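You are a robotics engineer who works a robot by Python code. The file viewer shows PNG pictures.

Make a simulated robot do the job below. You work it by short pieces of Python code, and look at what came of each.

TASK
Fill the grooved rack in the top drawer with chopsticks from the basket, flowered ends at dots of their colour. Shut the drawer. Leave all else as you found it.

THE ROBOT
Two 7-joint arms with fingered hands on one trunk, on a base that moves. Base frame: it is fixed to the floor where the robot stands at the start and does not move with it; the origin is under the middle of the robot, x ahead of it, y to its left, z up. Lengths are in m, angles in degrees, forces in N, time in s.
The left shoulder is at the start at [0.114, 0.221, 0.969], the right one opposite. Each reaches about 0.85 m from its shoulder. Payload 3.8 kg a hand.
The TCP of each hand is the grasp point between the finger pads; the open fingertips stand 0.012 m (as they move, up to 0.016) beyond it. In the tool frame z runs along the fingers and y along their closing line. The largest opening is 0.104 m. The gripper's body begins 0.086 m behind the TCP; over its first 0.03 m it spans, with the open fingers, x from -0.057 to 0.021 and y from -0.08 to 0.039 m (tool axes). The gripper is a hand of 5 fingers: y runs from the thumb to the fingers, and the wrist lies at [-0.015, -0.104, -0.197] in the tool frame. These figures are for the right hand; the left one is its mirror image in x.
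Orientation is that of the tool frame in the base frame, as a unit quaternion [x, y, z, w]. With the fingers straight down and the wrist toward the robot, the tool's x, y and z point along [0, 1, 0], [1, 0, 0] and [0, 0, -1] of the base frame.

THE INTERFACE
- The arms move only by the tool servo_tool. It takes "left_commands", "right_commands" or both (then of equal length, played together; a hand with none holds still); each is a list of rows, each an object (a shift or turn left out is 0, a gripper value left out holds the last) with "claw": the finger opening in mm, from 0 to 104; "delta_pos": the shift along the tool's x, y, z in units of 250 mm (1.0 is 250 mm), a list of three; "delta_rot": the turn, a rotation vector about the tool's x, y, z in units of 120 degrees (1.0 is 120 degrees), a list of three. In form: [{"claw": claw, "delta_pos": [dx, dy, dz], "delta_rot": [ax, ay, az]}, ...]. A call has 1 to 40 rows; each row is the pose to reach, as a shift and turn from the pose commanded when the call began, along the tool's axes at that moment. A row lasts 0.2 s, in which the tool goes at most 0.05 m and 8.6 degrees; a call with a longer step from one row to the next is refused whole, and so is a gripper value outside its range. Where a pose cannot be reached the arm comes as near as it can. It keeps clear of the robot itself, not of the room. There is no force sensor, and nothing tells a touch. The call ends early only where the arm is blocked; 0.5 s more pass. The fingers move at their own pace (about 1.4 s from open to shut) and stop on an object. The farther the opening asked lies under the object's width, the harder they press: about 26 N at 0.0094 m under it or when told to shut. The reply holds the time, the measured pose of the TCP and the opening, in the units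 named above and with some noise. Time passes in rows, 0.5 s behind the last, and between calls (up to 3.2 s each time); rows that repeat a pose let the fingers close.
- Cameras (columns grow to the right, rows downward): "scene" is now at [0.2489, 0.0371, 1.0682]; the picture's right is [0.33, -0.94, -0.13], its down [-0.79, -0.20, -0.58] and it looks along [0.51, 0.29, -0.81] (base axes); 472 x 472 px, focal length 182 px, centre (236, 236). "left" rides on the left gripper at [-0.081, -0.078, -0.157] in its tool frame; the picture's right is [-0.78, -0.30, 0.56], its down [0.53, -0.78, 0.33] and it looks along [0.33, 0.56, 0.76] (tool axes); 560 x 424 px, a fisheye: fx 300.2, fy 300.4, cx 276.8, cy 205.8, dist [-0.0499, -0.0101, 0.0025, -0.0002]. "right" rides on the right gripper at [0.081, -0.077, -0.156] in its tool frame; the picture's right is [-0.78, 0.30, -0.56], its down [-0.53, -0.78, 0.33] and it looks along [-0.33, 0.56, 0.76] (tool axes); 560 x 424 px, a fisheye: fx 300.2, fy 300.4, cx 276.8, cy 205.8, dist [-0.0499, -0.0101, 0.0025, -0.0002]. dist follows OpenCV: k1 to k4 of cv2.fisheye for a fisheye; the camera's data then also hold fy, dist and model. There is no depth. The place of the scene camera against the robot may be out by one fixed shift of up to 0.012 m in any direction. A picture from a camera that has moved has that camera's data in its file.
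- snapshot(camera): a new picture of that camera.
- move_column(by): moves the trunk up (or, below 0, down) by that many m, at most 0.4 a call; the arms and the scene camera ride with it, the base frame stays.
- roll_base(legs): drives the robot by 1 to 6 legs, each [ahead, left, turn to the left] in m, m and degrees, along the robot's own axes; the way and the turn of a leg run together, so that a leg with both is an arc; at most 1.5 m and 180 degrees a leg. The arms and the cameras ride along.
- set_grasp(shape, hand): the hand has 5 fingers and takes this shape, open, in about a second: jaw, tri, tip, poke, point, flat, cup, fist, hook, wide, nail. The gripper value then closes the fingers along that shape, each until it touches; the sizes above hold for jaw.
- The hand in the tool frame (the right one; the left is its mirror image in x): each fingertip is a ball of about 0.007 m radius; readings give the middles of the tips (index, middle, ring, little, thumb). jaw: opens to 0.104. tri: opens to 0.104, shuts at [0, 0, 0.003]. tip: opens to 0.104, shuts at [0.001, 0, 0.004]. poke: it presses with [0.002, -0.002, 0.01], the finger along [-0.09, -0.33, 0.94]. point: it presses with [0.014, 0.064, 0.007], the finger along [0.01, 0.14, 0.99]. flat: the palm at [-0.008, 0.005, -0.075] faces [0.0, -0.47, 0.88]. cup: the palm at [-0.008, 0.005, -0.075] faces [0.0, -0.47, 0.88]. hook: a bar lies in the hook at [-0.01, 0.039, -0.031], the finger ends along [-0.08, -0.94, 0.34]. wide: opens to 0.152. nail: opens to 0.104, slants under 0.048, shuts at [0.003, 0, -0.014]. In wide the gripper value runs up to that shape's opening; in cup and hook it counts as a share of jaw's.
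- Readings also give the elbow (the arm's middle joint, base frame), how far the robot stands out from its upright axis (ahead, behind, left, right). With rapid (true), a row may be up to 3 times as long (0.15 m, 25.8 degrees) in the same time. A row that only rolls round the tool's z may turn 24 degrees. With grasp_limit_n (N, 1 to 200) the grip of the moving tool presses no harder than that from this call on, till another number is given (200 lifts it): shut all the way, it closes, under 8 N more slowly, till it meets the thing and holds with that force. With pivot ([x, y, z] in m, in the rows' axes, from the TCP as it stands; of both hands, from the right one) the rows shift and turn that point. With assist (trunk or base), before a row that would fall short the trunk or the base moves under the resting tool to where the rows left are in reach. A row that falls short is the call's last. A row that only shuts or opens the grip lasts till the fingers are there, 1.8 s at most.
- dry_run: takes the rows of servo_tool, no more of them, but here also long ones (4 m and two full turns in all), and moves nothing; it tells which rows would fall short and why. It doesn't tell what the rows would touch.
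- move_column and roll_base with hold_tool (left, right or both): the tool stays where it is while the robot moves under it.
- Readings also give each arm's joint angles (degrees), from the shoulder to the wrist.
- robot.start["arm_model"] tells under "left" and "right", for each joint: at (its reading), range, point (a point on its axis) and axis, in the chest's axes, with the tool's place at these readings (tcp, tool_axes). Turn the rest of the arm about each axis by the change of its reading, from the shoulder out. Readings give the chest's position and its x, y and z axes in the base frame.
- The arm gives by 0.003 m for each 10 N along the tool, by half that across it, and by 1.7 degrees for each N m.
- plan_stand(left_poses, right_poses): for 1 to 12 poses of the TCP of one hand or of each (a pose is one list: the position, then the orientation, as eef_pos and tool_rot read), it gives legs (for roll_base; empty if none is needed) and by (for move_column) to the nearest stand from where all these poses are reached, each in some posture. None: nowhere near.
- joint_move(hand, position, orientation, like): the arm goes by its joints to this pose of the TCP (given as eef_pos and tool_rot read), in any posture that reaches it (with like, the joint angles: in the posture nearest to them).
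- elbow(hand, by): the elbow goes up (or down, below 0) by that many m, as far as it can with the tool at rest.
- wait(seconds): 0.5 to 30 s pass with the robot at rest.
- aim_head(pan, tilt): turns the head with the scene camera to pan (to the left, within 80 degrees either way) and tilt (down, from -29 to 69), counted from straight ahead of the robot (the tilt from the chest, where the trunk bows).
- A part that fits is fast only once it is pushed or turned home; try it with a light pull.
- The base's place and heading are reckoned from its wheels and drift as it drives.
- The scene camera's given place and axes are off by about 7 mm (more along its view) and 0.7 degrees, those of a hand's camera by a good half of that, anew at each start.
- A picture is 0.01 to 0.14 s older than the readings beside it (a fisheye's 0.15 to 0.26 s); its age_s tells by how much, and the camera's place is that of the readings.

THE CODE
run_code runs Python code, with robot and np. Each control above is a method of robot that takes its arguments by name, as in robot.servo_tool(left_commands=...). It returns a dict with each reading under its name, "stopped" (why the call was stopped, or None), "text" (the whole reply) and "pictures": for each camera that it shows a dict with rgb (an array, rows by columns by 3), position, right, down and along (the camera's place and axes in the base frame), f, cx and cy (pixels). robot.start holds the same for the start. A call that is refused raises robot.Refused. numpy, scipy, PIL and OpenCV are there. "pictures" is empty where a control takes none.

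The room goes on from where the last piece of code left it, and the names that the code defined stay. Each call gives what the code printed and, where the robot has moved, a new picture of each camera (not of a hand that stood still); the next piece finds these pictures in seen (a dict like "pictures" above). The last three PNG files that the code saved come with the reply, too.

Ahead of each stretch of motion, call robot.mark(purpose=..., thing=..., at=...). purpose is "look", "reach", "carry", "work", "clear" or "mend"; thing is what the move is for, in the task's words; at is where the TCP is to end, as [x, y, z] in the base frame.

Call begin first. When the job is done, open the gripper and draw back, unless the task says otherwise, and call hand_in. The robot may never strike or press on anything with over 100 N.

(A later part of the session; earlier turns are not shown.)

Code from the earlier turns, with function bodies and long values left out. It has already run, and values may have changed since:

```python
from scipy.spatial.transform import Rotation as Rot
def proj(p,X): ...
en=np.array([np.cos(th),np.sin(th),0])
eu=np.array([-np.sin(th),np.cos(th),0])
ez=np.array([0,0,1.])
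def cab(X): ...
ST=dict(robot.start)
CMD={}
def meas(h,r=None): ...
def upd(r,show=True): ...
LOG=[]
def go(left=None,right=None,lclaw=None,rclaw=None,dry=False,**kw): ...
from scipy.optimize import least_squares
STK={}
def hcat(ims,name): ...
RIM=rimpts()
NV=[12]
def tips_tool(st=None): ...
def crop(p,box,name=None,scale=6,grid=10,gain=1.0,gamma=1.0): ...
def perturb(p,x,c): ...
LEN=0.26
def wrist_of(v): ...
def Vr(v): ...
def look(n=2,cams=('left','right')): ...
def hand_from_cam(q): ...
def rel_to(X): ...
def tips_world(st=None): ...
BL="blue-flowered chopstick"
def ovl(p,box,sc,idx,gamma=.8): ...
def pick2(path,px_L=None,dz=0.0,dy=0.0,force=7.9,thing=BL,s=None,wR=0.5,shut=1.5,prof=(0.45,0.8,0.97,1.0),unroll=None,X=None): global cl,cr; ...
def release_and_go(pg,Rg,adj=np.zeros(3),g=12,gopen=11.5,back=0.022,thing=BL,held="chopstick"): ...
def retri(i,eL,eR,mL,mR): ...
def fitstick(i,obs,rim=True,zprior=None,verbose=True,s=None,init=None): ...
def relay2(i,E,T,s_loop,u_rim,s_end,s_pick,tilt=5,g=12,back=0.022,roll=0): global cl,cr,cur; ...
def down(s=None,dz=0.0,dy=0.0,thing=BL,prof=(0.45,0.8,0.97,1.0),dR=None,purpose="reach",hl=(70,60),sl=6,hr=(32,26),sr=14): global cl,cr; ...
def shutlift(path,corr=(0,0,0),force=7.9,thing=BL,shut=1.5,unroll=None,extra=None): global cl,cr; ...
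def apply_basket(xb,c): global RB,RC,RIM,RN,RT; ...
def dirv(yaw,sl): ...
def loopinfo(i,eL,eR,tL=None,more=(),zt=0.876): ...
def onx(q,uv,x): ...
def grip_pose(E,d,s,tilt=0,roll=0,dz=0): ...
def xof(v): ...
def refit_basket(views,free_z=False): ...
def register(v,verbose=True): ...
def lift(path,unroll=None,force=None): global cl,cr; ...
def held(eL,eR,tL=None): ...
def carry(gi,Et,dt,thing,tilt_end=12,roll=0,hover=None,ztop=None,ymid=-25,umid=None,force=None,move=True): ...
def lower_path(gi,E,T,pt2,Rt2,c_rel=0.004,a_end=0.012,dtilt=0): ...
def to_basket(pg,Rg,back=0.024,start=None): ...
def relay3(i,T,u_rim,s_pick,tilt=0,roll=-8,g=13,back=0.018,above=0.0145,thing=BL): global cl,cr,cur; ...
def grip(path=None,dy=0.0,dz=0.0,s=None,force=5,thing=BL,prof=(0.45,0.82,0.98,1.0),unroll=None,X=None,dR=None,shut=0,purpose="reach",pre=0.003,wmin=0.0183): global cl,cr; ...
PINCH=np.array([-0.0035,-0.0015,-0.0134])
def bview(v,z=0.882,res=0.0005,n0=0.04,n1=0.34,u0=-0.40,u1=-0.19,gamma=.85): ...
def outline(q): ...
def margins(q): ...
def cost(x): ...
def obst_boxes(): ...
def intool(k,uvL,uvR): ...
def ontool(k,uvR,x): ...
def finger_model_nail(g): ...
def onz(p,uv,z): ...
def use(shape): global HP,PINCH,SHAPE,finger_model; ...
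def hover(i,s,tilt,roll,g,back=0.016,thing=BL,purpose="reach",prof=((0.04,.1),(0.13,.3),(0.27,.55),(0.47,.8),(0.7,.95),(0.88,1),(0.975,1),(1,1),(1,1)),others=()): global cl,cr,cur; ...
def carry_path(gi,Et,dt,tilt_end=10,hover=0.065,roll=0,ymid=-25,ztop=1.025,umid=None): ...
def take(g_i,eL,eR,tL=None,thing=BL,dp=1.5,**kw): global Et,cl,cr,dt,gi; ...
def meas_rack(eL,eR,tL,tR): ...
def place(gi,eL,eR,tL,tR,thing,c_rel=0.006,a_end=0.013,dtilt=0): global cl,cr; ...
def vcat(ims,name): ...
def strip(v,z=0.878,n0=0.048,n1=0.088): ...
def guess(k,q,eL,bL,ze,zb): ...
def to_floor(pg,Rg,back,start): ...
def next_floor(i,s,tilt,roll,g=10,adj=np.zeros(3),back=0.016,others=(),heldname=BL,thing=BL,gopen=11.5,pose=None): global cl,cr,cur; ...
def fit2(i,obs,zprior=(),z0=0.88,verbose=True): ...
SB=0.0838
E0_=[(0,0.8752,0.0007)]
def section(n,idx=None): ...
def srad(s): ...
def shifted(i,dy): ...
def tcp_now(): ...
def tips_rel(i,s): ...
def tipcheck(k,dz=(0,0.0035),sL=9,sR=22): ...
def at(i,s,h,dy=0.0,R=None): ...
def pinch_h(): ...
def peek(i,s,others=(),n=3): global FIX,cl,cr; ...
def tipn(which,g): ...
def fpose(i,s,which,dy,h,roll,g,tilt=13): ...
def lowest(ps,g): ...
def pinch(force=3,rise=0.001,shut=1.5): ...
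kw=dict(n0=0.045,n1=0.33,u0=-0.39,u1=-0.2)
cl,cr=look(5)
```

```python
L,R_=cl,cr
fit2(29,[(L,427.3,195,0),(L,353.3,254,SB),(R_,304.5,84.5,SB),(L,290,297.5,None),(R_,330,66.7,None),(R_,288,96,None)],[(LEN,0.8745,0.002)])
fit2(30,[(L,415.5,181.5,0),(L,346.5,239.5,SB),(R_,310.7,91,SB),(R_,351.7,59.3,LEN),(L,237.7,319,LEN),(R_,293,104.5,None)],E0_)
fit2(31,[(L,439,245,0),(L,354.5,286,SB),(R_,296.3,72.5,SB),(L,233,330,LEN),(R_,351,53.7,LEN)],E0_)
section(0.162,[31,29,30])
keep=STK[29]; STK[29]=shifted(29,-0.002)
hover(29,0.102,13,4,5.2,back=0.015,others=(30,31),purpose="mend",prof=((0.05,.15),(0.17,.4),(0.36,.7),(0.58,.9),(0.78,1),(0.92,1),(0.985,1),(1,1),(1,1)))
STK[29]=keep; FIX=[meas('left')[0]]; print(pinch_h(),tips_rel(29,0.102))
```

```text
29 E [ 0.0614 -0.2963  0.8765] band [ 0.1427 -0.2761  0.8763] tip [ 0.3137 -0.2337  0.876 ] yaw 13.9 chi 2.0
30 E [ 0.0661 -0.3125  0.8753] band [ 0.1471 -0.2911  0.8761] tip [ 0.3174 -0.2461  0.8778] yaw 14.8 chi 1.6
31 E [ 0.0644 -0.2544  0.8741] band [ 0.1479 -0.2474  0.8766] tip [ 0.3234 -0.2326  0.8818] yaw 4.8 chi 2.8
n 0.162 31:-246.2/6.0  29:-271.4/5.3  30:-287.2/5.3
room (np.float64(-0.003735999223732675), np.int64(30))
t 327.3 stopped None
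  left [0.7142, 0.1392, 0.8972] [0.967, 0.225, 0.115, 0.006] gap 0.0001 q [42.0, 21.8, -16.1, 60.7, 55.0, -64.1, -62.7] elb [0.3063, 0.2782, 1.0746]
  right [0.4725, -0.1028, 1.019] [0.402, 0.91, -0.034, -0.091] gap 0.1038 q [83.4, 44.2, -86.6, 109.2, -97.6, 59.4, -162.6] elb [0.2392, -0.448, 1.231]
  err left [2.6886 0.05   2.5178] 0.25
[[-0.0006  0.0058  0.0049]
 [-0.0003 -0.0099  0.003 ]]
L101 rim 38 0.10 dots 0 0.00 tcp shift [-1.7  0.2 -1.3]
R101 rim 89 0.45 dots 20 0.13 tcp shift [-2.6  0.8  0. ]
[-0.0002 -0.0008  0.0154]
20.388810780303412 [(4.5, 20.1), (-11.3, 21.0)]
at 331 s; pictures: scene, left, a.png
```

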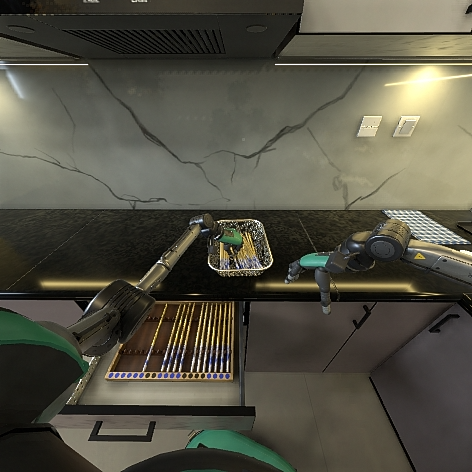

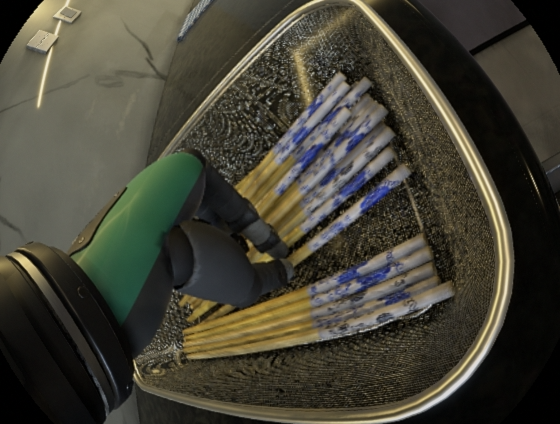

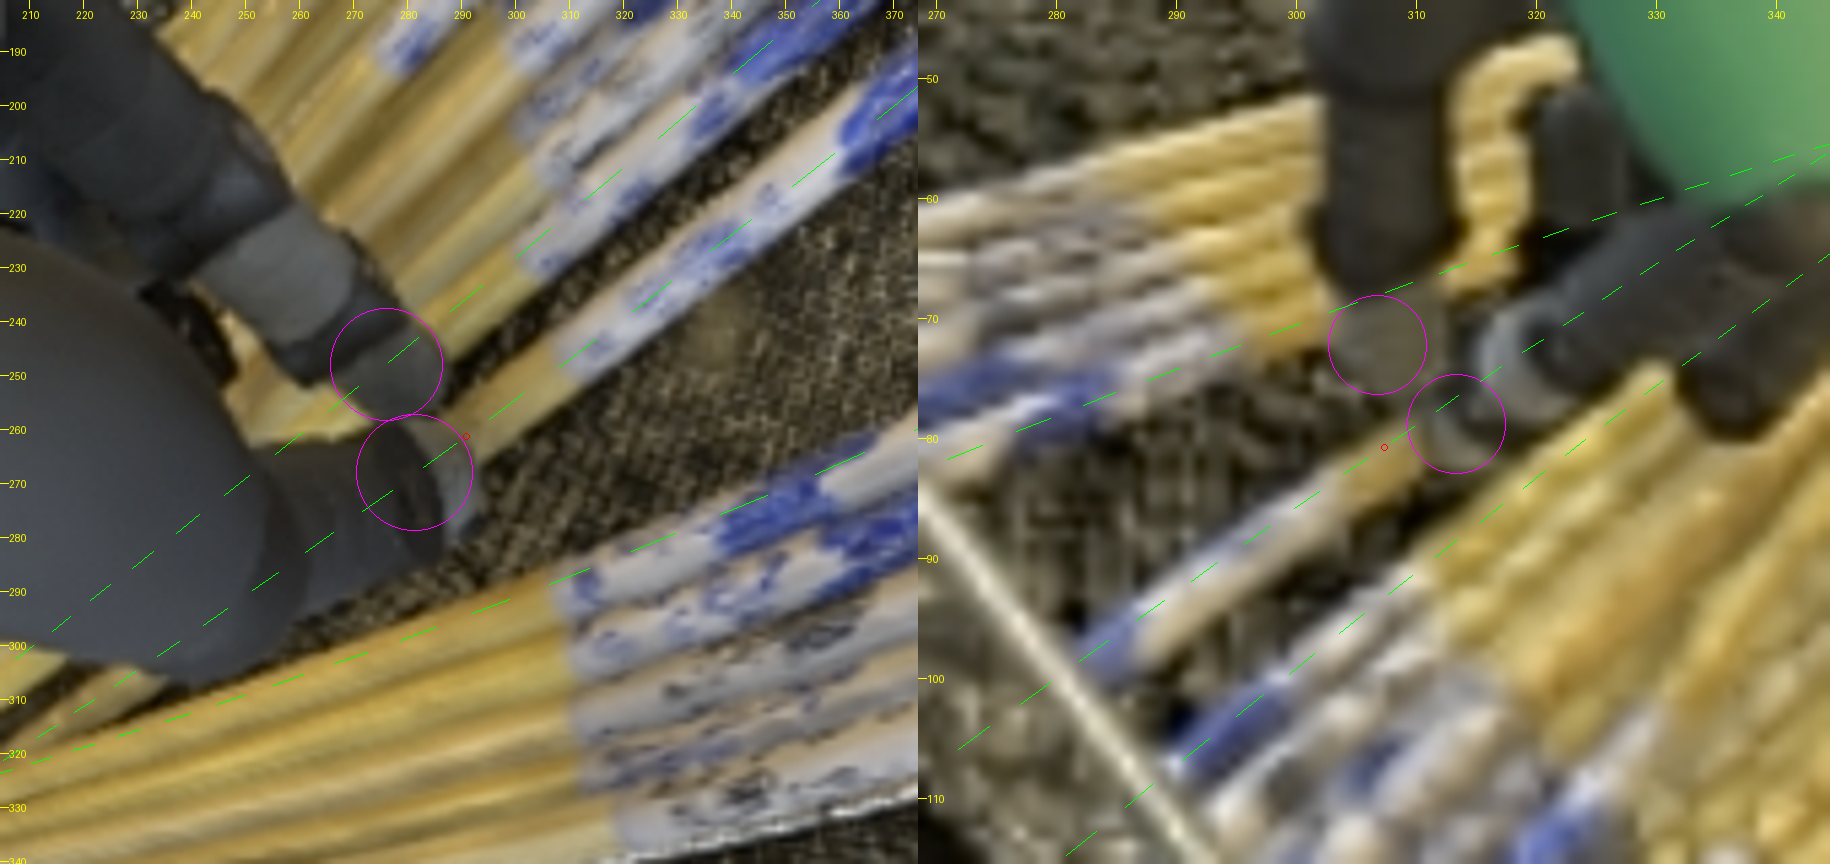

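```python
OFF=[CMD['left'][0]-meas('left')[0]]; s1=0.102; cur=dict(i=29,s=s1,tilt=13,roll=4,g=6.5)
p0,R0=CMD['left']
robot.mark(purpose="mend",thing=BL,at=list(STK[29][0]+STK[29][1]*s1))
ps=[fpose(29,s1,'pinch',dy,h,4,6.5) for dy,h in[(-2.5,20),(-2.5,19),(-2.5,18),(-2.5,16),(-2.5,13.5),(-2.3,11.3),(-2,9.5),(-2,8.3),(-2,8),(-2,8)]]
go(left=ps,lclaw=6.8,grasp_limit_n=10); print(tips_tool(),np.array(ST['left_fingertips'])[1]); peek(29,s1,(30,31))
```

```text
t 333.8 stopped None
  left [0.7143, 0.1406, 0.8853] [0.968, 0.222, 0.12, 0.012] gap 0.0051 q [42.0, 21.4, -15.7, 58.4, 56.1, -62.5, -65.6] elb [0.3108, 0.2753, 1.0719]
  right [0.4722, -0.1028, 1.0191] [0.402, 0.91, -0.034, -0.091] gap 0.1038 q [83.4, 44.2, -86.6, 109.2, -97.6, 59.4, -162.6] elb [0.2392, -0.448, 1.231]
  err left [-0.1096  0.177   3.0042] 0.31
[[-0.0009  0.0094  0.0038]
 [ 0.0004 -0.0128  0.0027]] [ 0.0081 -0.0043 -0.0472]
L102 rim 30 0.10 dots 0 0.00 tcp shift [-1.8  0.2 -0.7]
R102 rim 89 0.44 dots 20 0.13 tcp shift [-2.6  0.8  0.1]
rel [-0.0001  0.0023  0.0046] pinch h 9.6 [(7.5, 10.7), (-14.8, 10.4)]
at 334 s; pictures: scene, left, a.png
```

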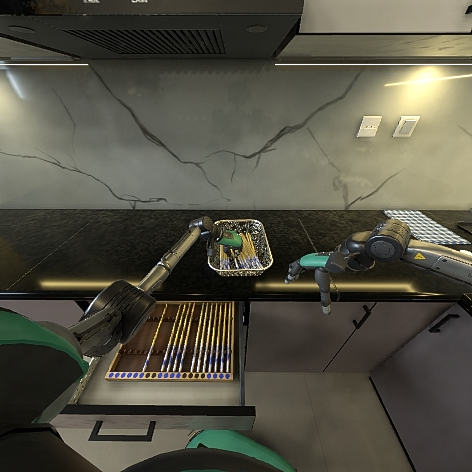

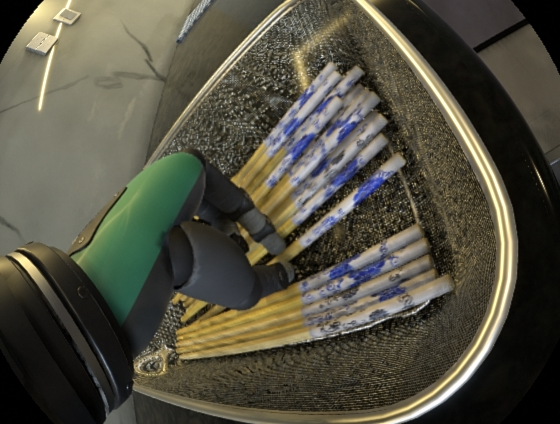

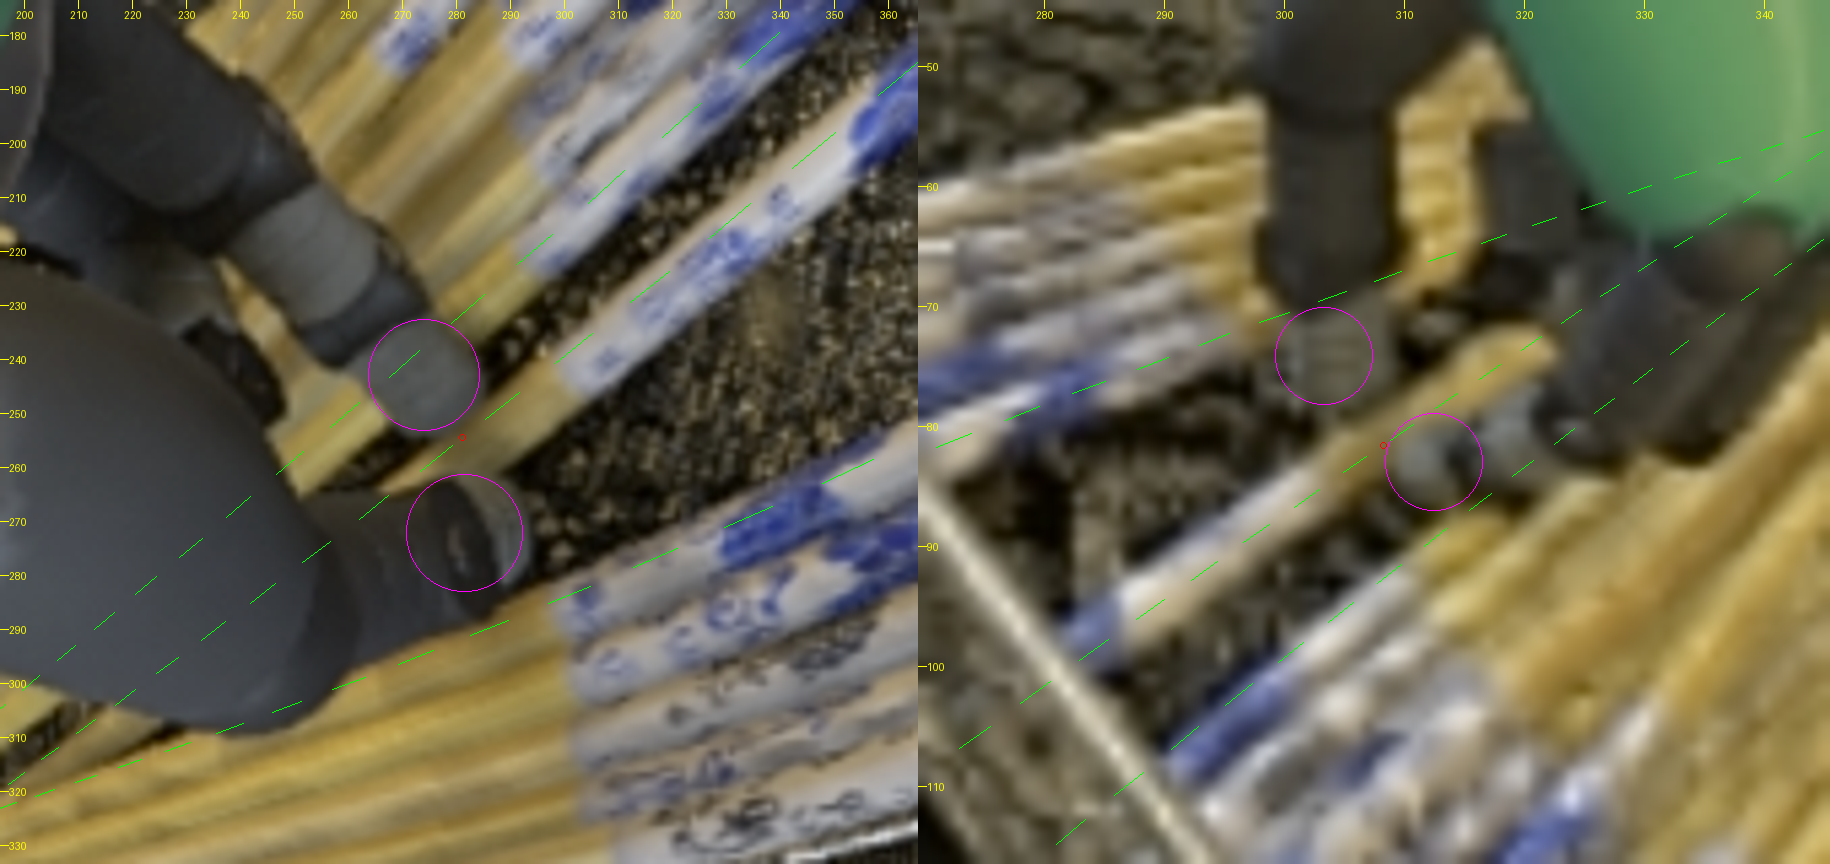

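```python
def state(): 
    t=np.array(ST['left_fingertips']); print('z %.4f gap %.1f apart %.1f'%(ST['left_eef_pos'][2],ST['left_finger_gap']*1000,np.linalg.norm(t[0]-t[4])*1000),np.round(t[[0,4,1]]*1000,1).tolist())
E,d=STK[29]; side=np.cross(ez,d); side/=np.linalg.norm(side); p0,R0=CMD['left']; p1=p0-ez*0.0017-side*0.0005
go(left=[(p1,R0)]*2); state()
if ST['left_finger_gap']<0.0075:
    go(left=[(p1,R0)]*2,lclaw=[0,0],grasp_limit_n=8); state()
peek(29,s1,(30,31))
```

```text
t 334.8 stopped None
  left [0.7148, 0.1409, 0.8853] [0.968, 0.221, 0.12, 0.012] gap 0.0064 q [42.2, 21.2, -15.8, 57.9, 56.0, -62.4, -65.7] elb [0.311, 0.2743, 1.0731]
  right [0.472, -0.1027, 1.0192] [0.402, 0.91, -0.034, -0.091] gap 0.1038 q [83.4, 44.2, -86.6, 109.2, -97.6, 59.4, -162.6] elb [0.2392, -0.448, 1.231]
  err left [0.1718 0.9267 4.7042] 0.37
z 0.8853 gap 6.4 apart 23.8 [[-0.6, 11.6, 3.8], [1.4, -12.1, 3.2], [8.1, -4.3, -47.2]]
t 336.3 stopped None
  left [0.7162, 0.1396, 0.8836] [0.968, 0.222, 0.12, 0.012] gap 0.0021 q [42.2, 21.1, -15.8, 57.8, 56.0, -62.3, -65.8] elb [0.311, 0.2743, 1.0731]
  right [0.4723, -0.1028, 1.0191] [0.402, 0.91, -0.034, -0.091] gap 0.1038 q [83.4, 44.2, -86.6, 109.2, -97.6, 59.4, -162.6] elb [0.2392, -0.448, 1.231]
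  err left [ 1.5718 -0.3733  3.0042] 0.31
z 0.8836 gap 2.1 apart 16.0 [[-2.4, 7.9, 3.6], [-0.1, -7.9, 3.2], [7.6, -4.3, -50.7]]
L103 rim 28 0.11 dots 0 0.00 tcp shift [-2.6  1.3 -0.7]
R103 rim 89 0.38 dots 20 0.13 tcp shift [-2.5  0.8  0.1]
rel [-0.0007  0.0011  0.0035] pinch h 8.8 [(7.3, 9.6), (-8.5, 9.3)]
at 337 s; pictures: scene, left, a.png
```

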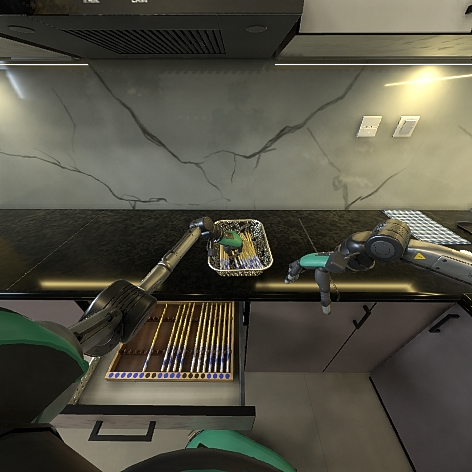

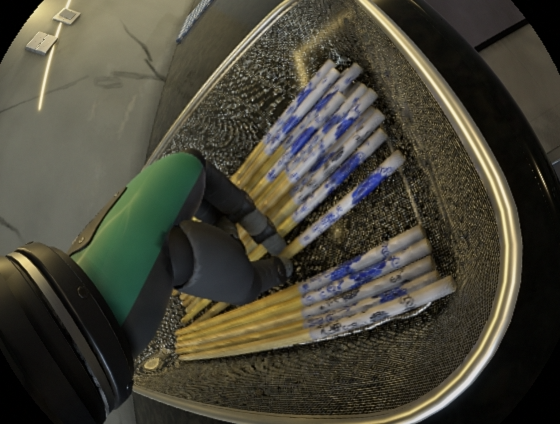

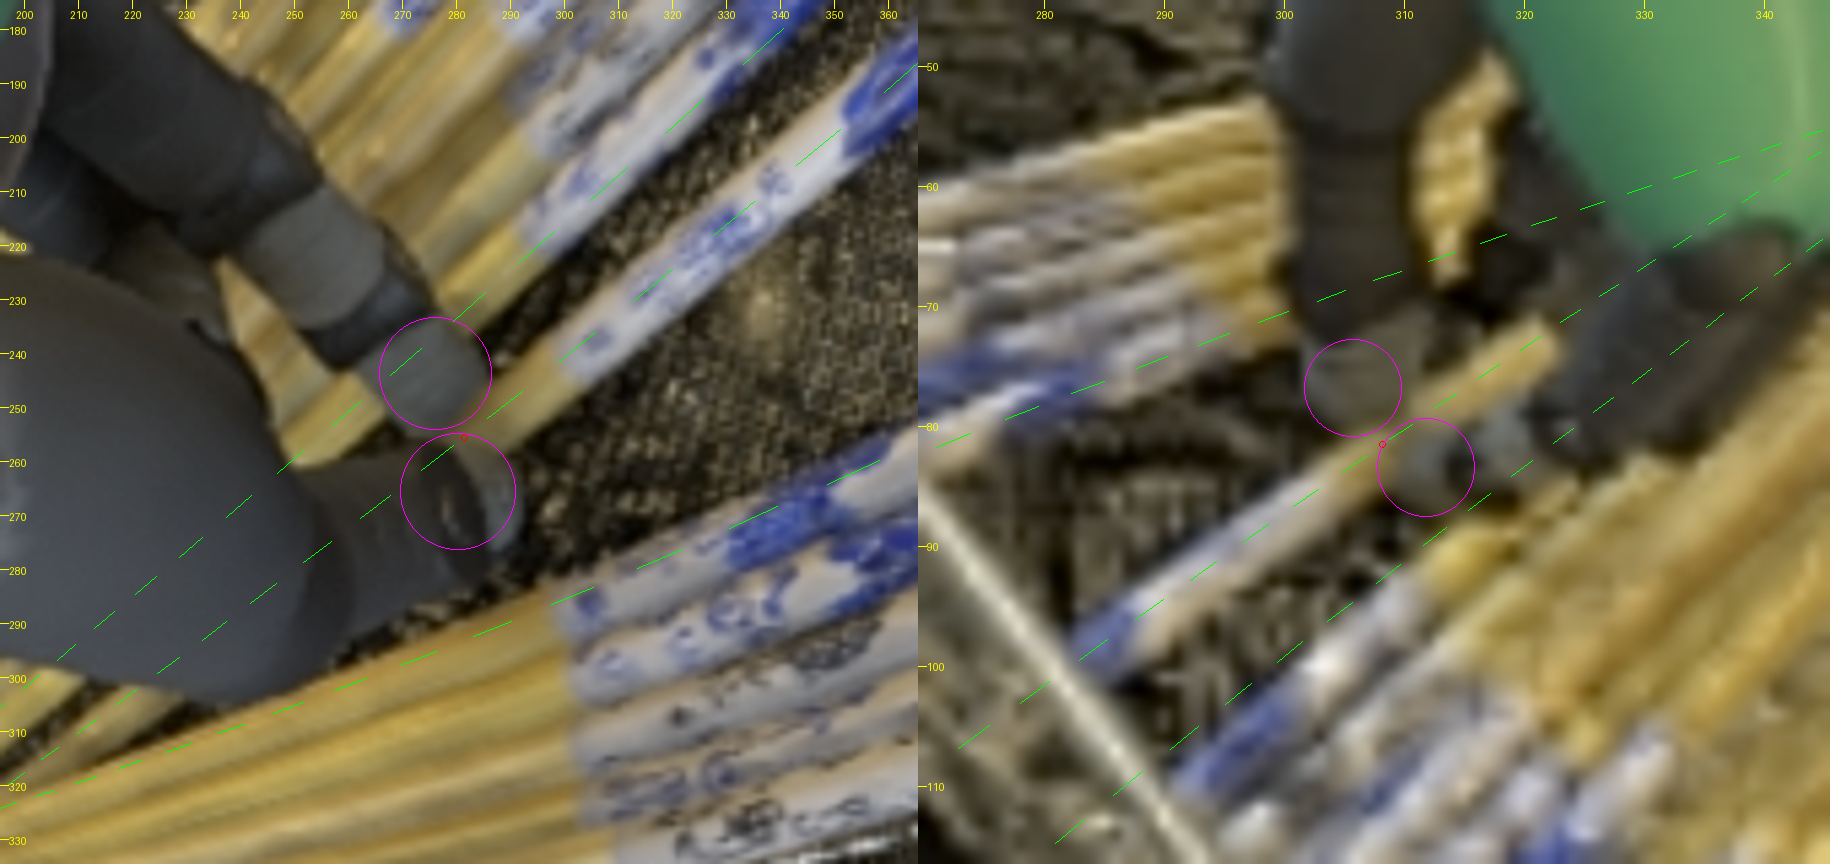

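```python
def lifty(path,base=None):
    """rows (along en, along eu, pinch rise, tip rise, yaw) in mm and degrees from the pinch pose"""
    i=cur['i']; s=cur['s']; d=STK[i][1]; p1,R0=base or CMD['left']; side=np.cross(ez,d); side/=np.linalg.norm(side); ps=[]
    for a,b,c,t,y in path:
        R=Rot.from_rotvec(ez*np.radians(y))*Rot.from_rotvec(side*(c-t)/1000/(LEN-s))*R0
        ps.append((p1+R0.apply(PINCH)+(a*en+b*eu+c*ez)/1000-R.apply(PINCH),R))
    return ps
G0=CMD['left']
robot.mark(purpose="carry",thing=BL,at=list(G0[0]+ez*0.014))
go(left=lifty([(0,0,3,1,-0.8),(0,0,8,3,-2.2),(0,0,12,7,-3),(0,0,14,10,-3)],G0),grasp_limit_n=5); state(); peek(29,s1,(30,31))
```

```text
t 338.0 stopped None
  left [0.7148, 0.1399, 0.8968] [0.974, 0.198, 0.108, 0.015] gap 0.0008 q [44.7, 21.4, -15.8, 56.0, 58.1, -66.1, -68.3] elb [0.3186, 0.2717, 1.0854]
  right [0.4724, -0.1028, 1.0191] [0.402, 0.91, -0.034, -0.091] gap 0.1038 q [83.4, 44.2, -86.6, 109.2, -97.6, 59.4, -162.6] elb [0.2392, -0.448, 1.231]
  err left [ 0.1062 -0.1272  2.1935] 0.13
z 0.8968 gap 0.8 apart 8.9 [[-2.2, 4.5, 3.7], [0.6, -3.8, 2.1], [7.7, -2.9, -57.0]]
L104 rim 35 0.13 dots 0 0.00 tcp shift [-1.9  0.3 -2. ]
R104 rim 89 0.39 dots 20 0.13 tcp shift [-2.5  0.8  0.1]
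rel [-0.0027  0.0004  0.015 ] pinch h 20.4 [(3.7, 20.9), (-4.6, 22.5)]
at 338 s; pictures: scene, left, a.png
```

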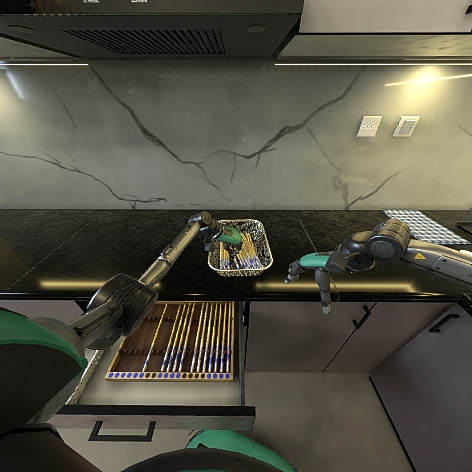

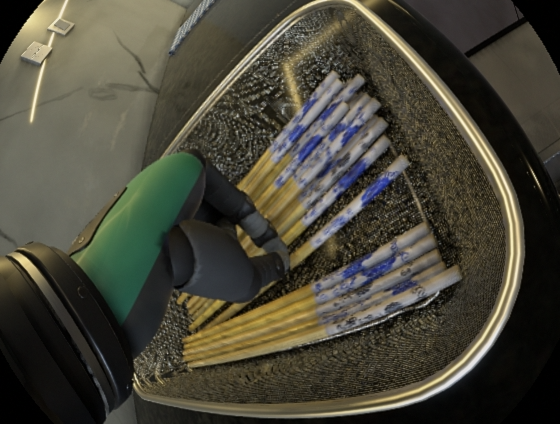

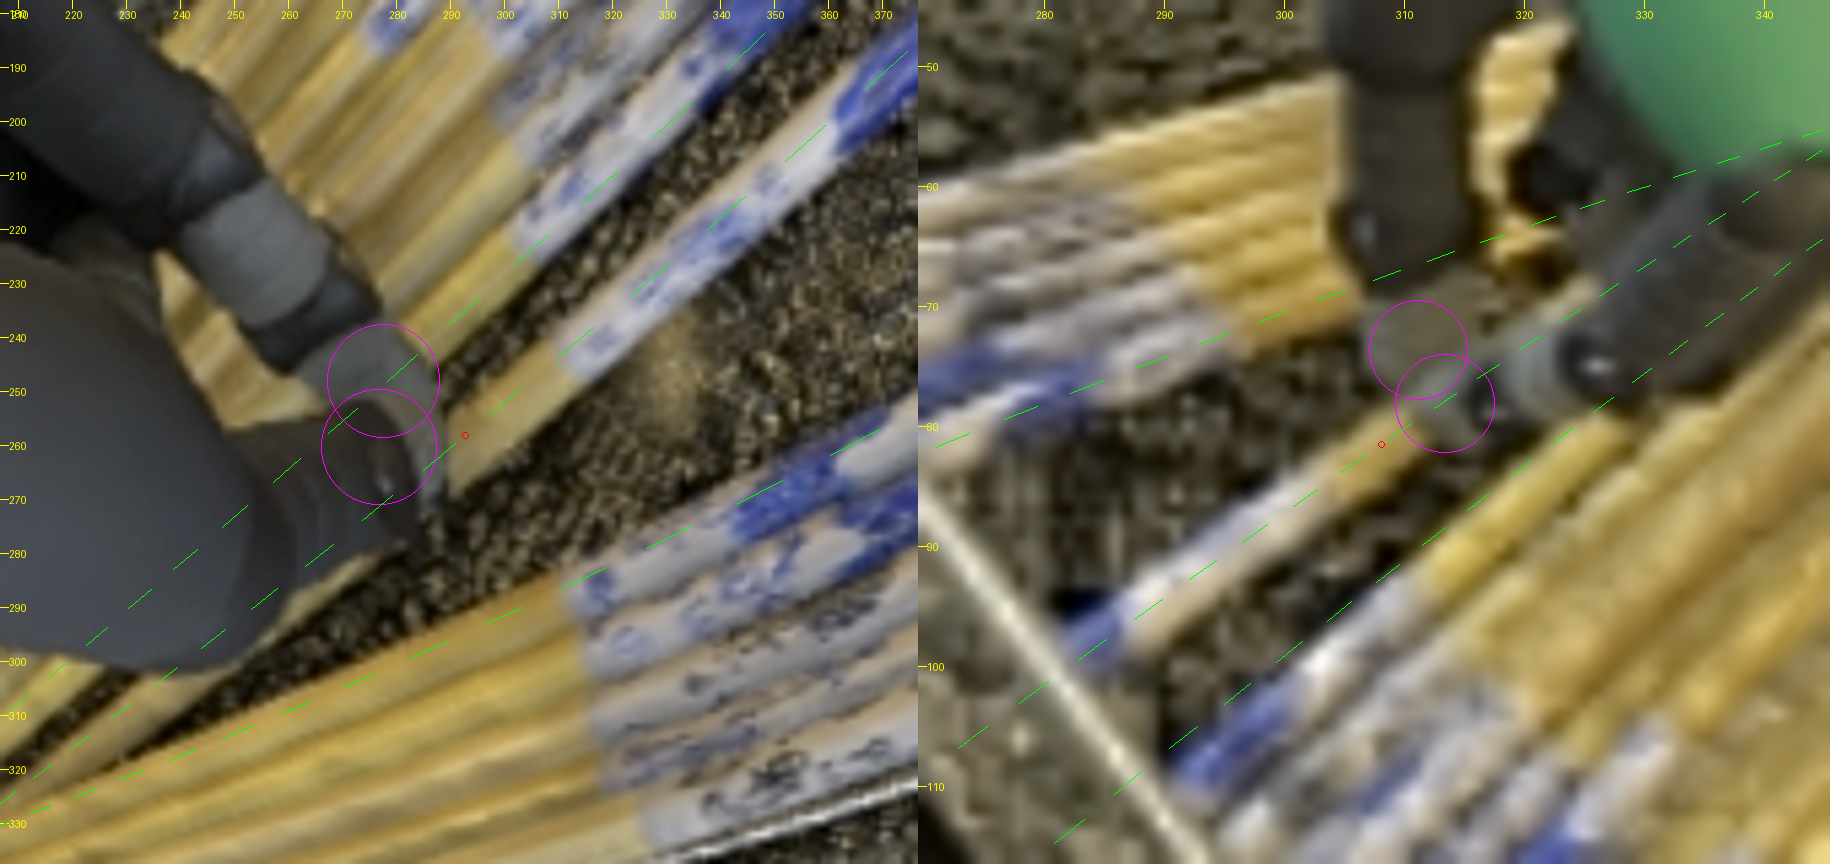

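```python
import cv2
def gray(q): return cv2.GaussianBlur(cv2.cvtColor(q['rgb'].astype(np.uint8),cv2.COLOR_RGB2GRAY).astype(np.float32),(0,0),0.8)
def samp_g(g,uv): 
    from scipy.ndimage import map_coordinates
    return map_coordinates(g,[uv[:,1],uv[:,0]],order=1,mode='nearest')
def surf_pts(idx,q,s0=0.003,s1=0.10):
    P=[]
    for i in idx:
        E,d=STK[i]; side=np.cross(ez,d); side/=np.linalg.norm(side); up=np.cross(d,side)
        for s in np.arange(s0,s1,0.001):
            for a in np.radians(np.arange(-50,70,12)): P.append(E+d*s+srad(s)*(up*np.cos(a)+side*np.sin(a)))
    return np.array(P)
def relpose(ref,v,idx=(31,32,33,35)):
    q0=Vr(ref); base=Vr(v); wr=wrist_of(v); P=surf_pts(idx,q0)
    rp=np.vstack([RIM+dz*ez+dn*en+du*eu for dz,dn,du in[(0,0,0),(0,.002,.002),(0,-.002,-.002),(0,.004,.004),(0,-.004,-.004)]]); uv=proj(q0,rp); rp=rp[(uv[:,0]>250)&(uv[:,0]<535)&(uv[:,1]>20)&(uv[:,1]<410)]
    P=np.vstack([P,rp]); g0=samp_g(gray(q0),proj(q0,P)); g1=gray(base)
    def f(x):
        a=samp_g(g1,proj(perturb(base,x[:6],wr),P)); return np.r_[(a*(1+x[6])+x[7]*100-g0)/10,x[:3]/0.003,x[3:6]/0.01]
    so=least_squares(f,np.zeros(8),loss='soft_l1',x_scale=[.001]*3+[.003]*3+[.1,.1],diff_step=None); q=perturb(base,so.x[:6],wr); p,R=hand_from_cam(q)
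    c=cab(p+R.apply(PINCH)); print(v,'pinch',np.round(c,4),'h %.1f'%((c[2]-0.871)*1000),'rms %.2f'%np.sqrt(np.mean(so.fun**2))); return q
for v in('L103','L102','L98','L104','L101','L97','L95'): relpose('L103',v)
for v in('L103','L102','L98','L104','L101','L97','L95'): relpose('L100',v)
```

```text
L103 pinch [ 0.1599 -0.2705  0.8798] h 8.8 rms 0.00
L102 pinch [ 0.1591 -0.2697  0.8807] h 9.7 rms 0.86
L98 pinch [ 0.1614 -0.2664  0.8786] h 7.6 rms 1.13
L104 pinch [ 0.1594 -0.2702  0.8912] h 20.2 rms 0.87
L101 pinch [ 0.1565 -0.2703  0.8917] h 20.7 rms 0.83
L97 pinch [ 0.1728 -0.2757  0.8903] h 19.3 rms 2.58
L95 pinch [ 0.1689 -0.2715  0.8817] h 10.7 rms 1.74
L103 pinch [ 0.1593 -0.2716  0.881 ] h 10.0 rms 2.60
L102 pinch [ 0.1584 -0.2706  0.8819] h 10.9 rms 2.58
L98 pinch [ 0.1603 -0.2672  0.8804] h 9.4 rms 2.33
L104 pinch [ 0.1591 -0.2711  0.8927] h 21.7 rms 2.02
L101 pinch [ 0.1565 -0.2714  0.8926] h 21.6 rms 2.56
L97 pinch [ 0.1703 -0.2769  0.8916] h 20.6 rms 2.93
L95 pinch [ 0.1684 -0.2723  0.8829] h 11.9 rms 2.76
at 338 s; pictures: none, as the robot has not moved
```

```python
E,d=STK[29]; side=np.cross(ez,d); side/=np.linalg.norm(side)
B0=(G0[0]+ez*(0.8823-G0[0][2]),G0[1])   # command for pinch height 9.7, 1.1 mm left of the stick
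def rp(dy,h): return (B0[0]-side*(dy+1.1)/1000+ez*(h-9.7)/1000,B0[1])
p0,R0=CMD['left']
ps=[rp(-1,21),rp(-1,20.5),rp(-1,20),rp(-1,17),rp(-1,13.5),rp(0.5,11.5),rp(4,11),rp(6,11),rp(3,10.5),rp(1.5,8.5),rp(1.5,7),rp(1.5,6.5),rp(1.5,6.5)]
robot.mark(purpose="mend",thing=BL,at=list(E+d*s1)); go(left=ps,lclaw=8,grasp_limit_n=12); state(); peek(29,s1,(30,31)); q=relpose('L103','L%d'%NV[0])
```

```text
t 340.7 stopped None
  left [0.7162, 0.1363, 0.885] [0.968, 0.222, 0.12, 0.012] gap 0.0074 q [42.5, 20.8, -16.0, 57.4, 55.9, -62.1, -65.7] elb [0.3102, 0.2736, 1.0722]
  right [0.471, -0.1025, 1.019] [0.402, 0.91, -0.034, -0.091] gap 0.1038 q [83.4, 44.2, -86.6, 109.2, -97.6, 59.4, -162.6] elb [0.2392, -0.448, 1.231]
  err left [ 0.4349 -1.3351  5.9   ] 0.31
z 0.8850 gap 7.4 apart 21.7 [[-0.5, 11.7, 4.8], [-0.3, -9.9, 2.6], [7.5, -3.9, -47.2]]
L105 rim 27 0.10 dots 0 0.00 tcp shift [-2.2  1.1 -0.7]
R105 rim 90 0.37 dots 20 0.15 tcp shift [-2.7  0.8  0.1]
rel [ 0.0006 -0.0018  0.0032] pinch h 8.4 [(14.1, 8.8), (-7.6, 9.4)]
L105 pinch [ 0.1594 -0.2736  0.8796] h 8.6 rms 0.71
at 342 s; pictures: scene, left, a.png
```

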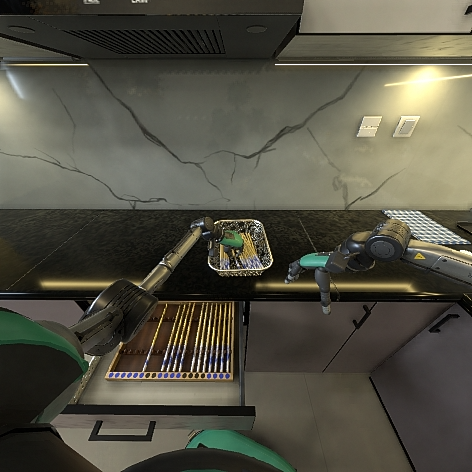

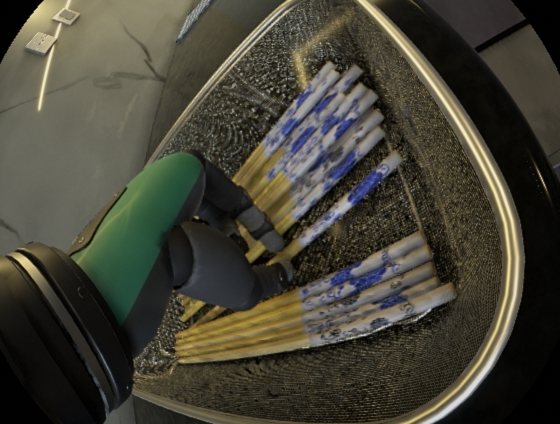

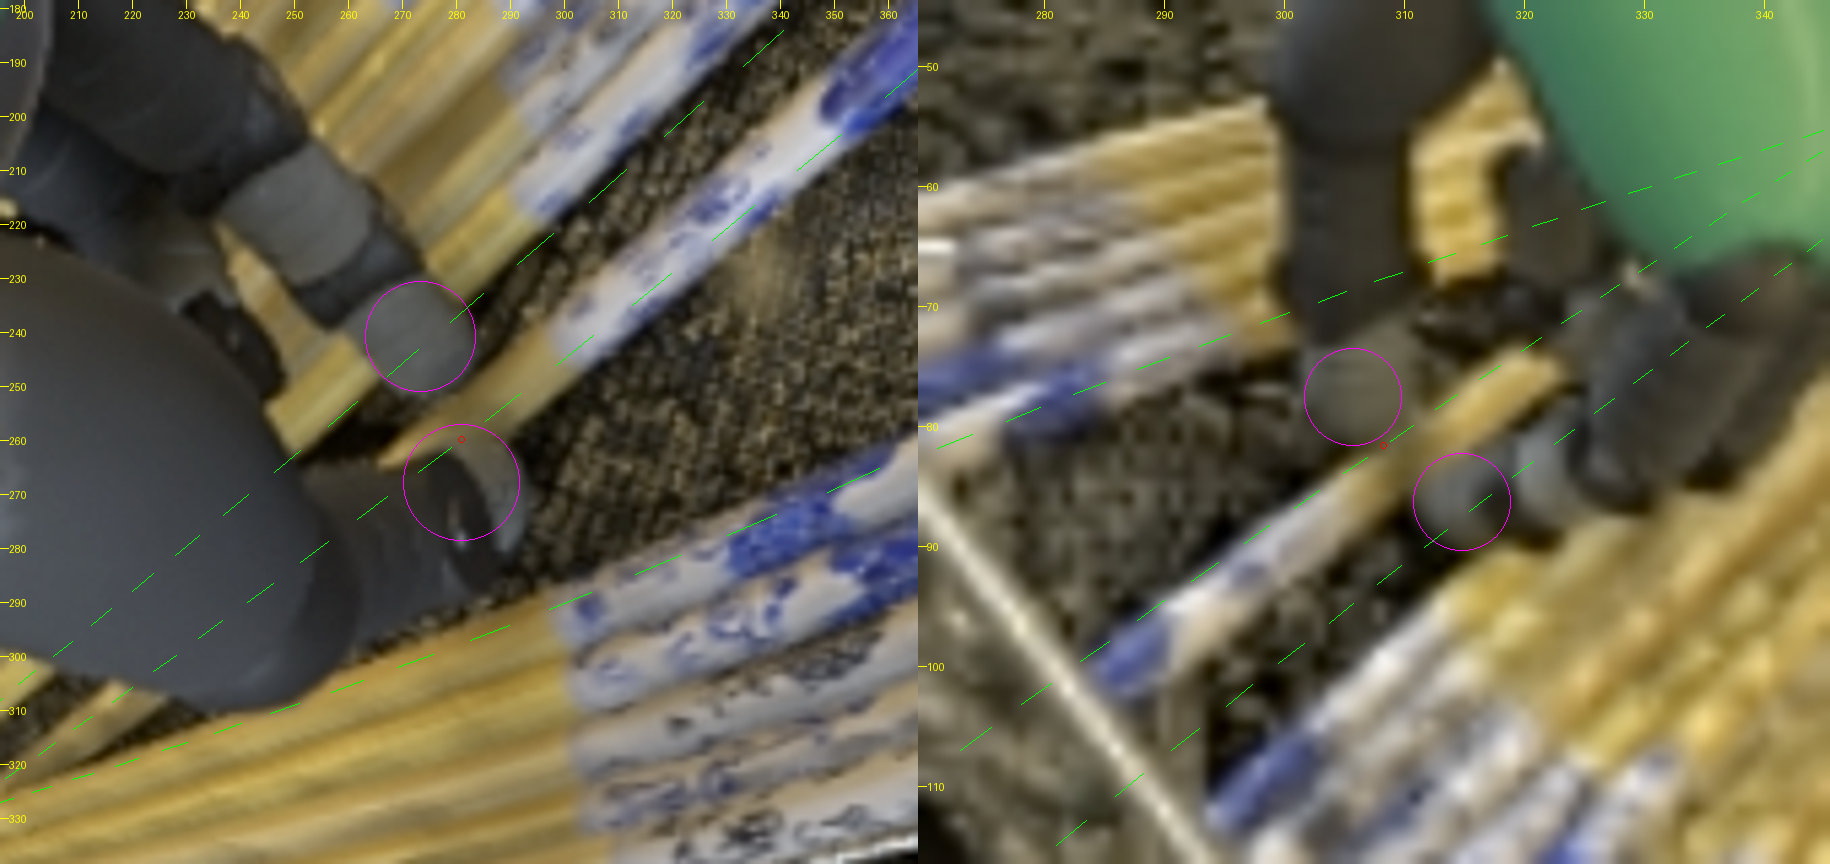

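```python
def rq(dy,h,da=0): p,R=rp(dy,h); return (p+d*da/1000,R)
ps=[rq(1.5,10),rq(5,10.5,2),rq(10,10.5,6),rq(14,10.5,10),rq(18,10.5,14),rq(21.5,10.5,17),rq(23,10.5,19),rq(23,11,19),rq(22,18,19),rq(19,35,16),rq(14,58,10),rq(10,76,3),rq(9,83,0),rq(9,84,0)]
robot.mark(purpose="mend",thing=BL,at=list(ps[6][0])); go(left=ps,lclaw=[None]*3+[22]*11); state()
cl,cr=look(5); FIX=[meas('left')[0]]
kw=dict(n0=0.045,n1=0.34,u0=-0.40,u1=-0.2)
hcat([bview(v+str(NV[0]),0.879,0.0003,**kw) for v in 'LR'],'a.png')
```

```text
t 344.7 stopped None
  left [0.7214, 0.1312, 0.9574] [0.968, 0.222, 0.118, 0.011] gap 0.0234 q [46.1, 22.6, -16.1, 64.8, 54.5, -69.9, -58.0] elb [0.3225, 0.2836, 1.084]
  right [0.4718, -0.1026, 1.018] [0.402, 0.91, -0.034, -0.091] gap 0.1038 q [83.4, 44.2, -86.6, 109.2, -97.6, 59.4, -162.6] elb [0.2392, -0.448, 1.231]
  err left [2.3554 0.3099 0.8   ] 0.28
z 0.9574 gap 23.4 apart 36.2 [[-0.1, 17.9, 4.6], [0.2, -18.3, 3.6], [7.5, -3.9, -47.2]]
L106 rim 95 0.18 dots 0 0.00 tcp shift [-3.9  0.4 -0.2]
R106 rim 84 0.33 dots 20 0.10 tcp shift [-2.9  0.6  0.1]
at 345 s; pictures: scene, left, a.png
```

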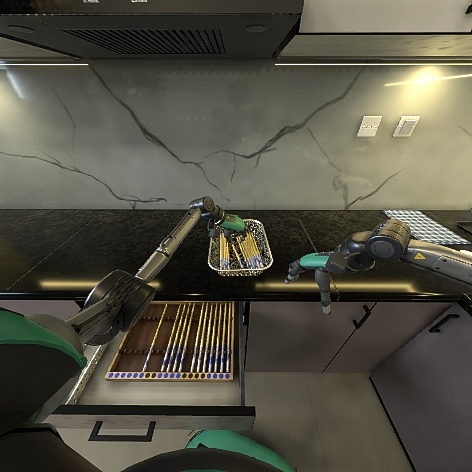

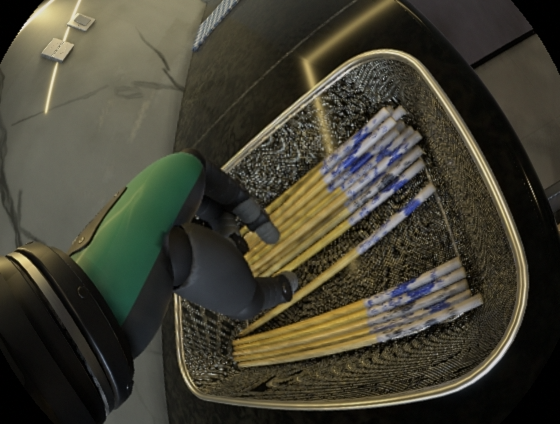

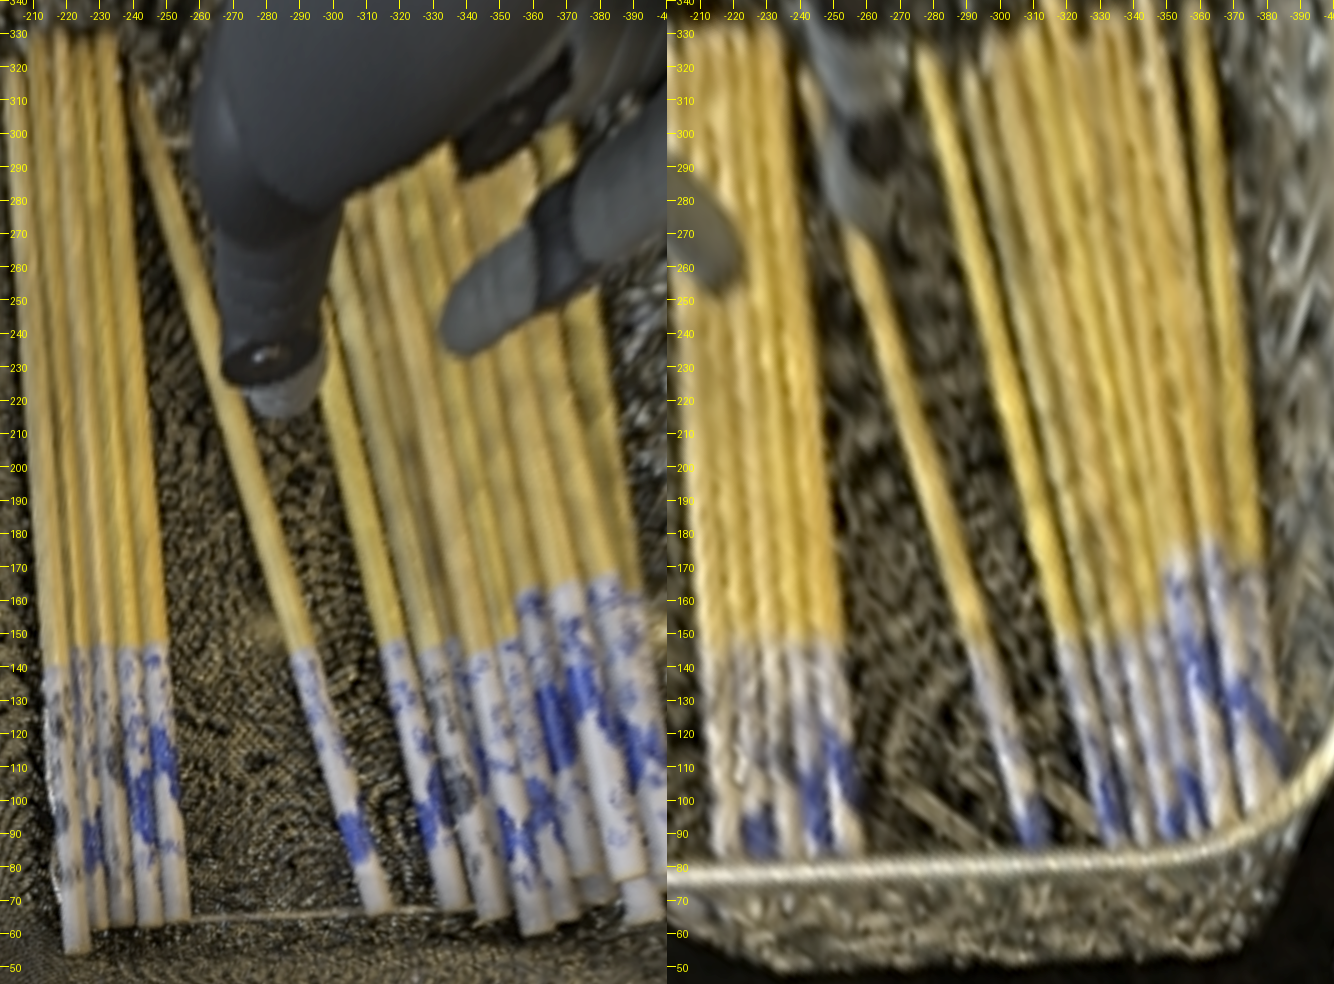

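```python
hcat([crop(cl,(320,110,490,320),None,5.4,10,gamma=.7),crop(cr,(275,45,395,150),None,8.8,5,gamma=.7)],'a.png')
crop(cl,(222,240,352,375),'b.png',8,10,gamma=.7)
Lq,Rq=cl,cr
robot.mark(purpose="reach",thing=BL,at=list(meas('left')[0])); use('nail'); upd(robot.set_grasp(shape='nail',hand='left'),False); state()
```

```text
z 0.9579 gap 96.4 apart 114.2 [[-0.9, 56.0, 3.8], [-0.6, -58.2, 1.6], [7.5, -3.9, -47.2]]
at 346 s; pictures: scene, left, a.png, b.png
```

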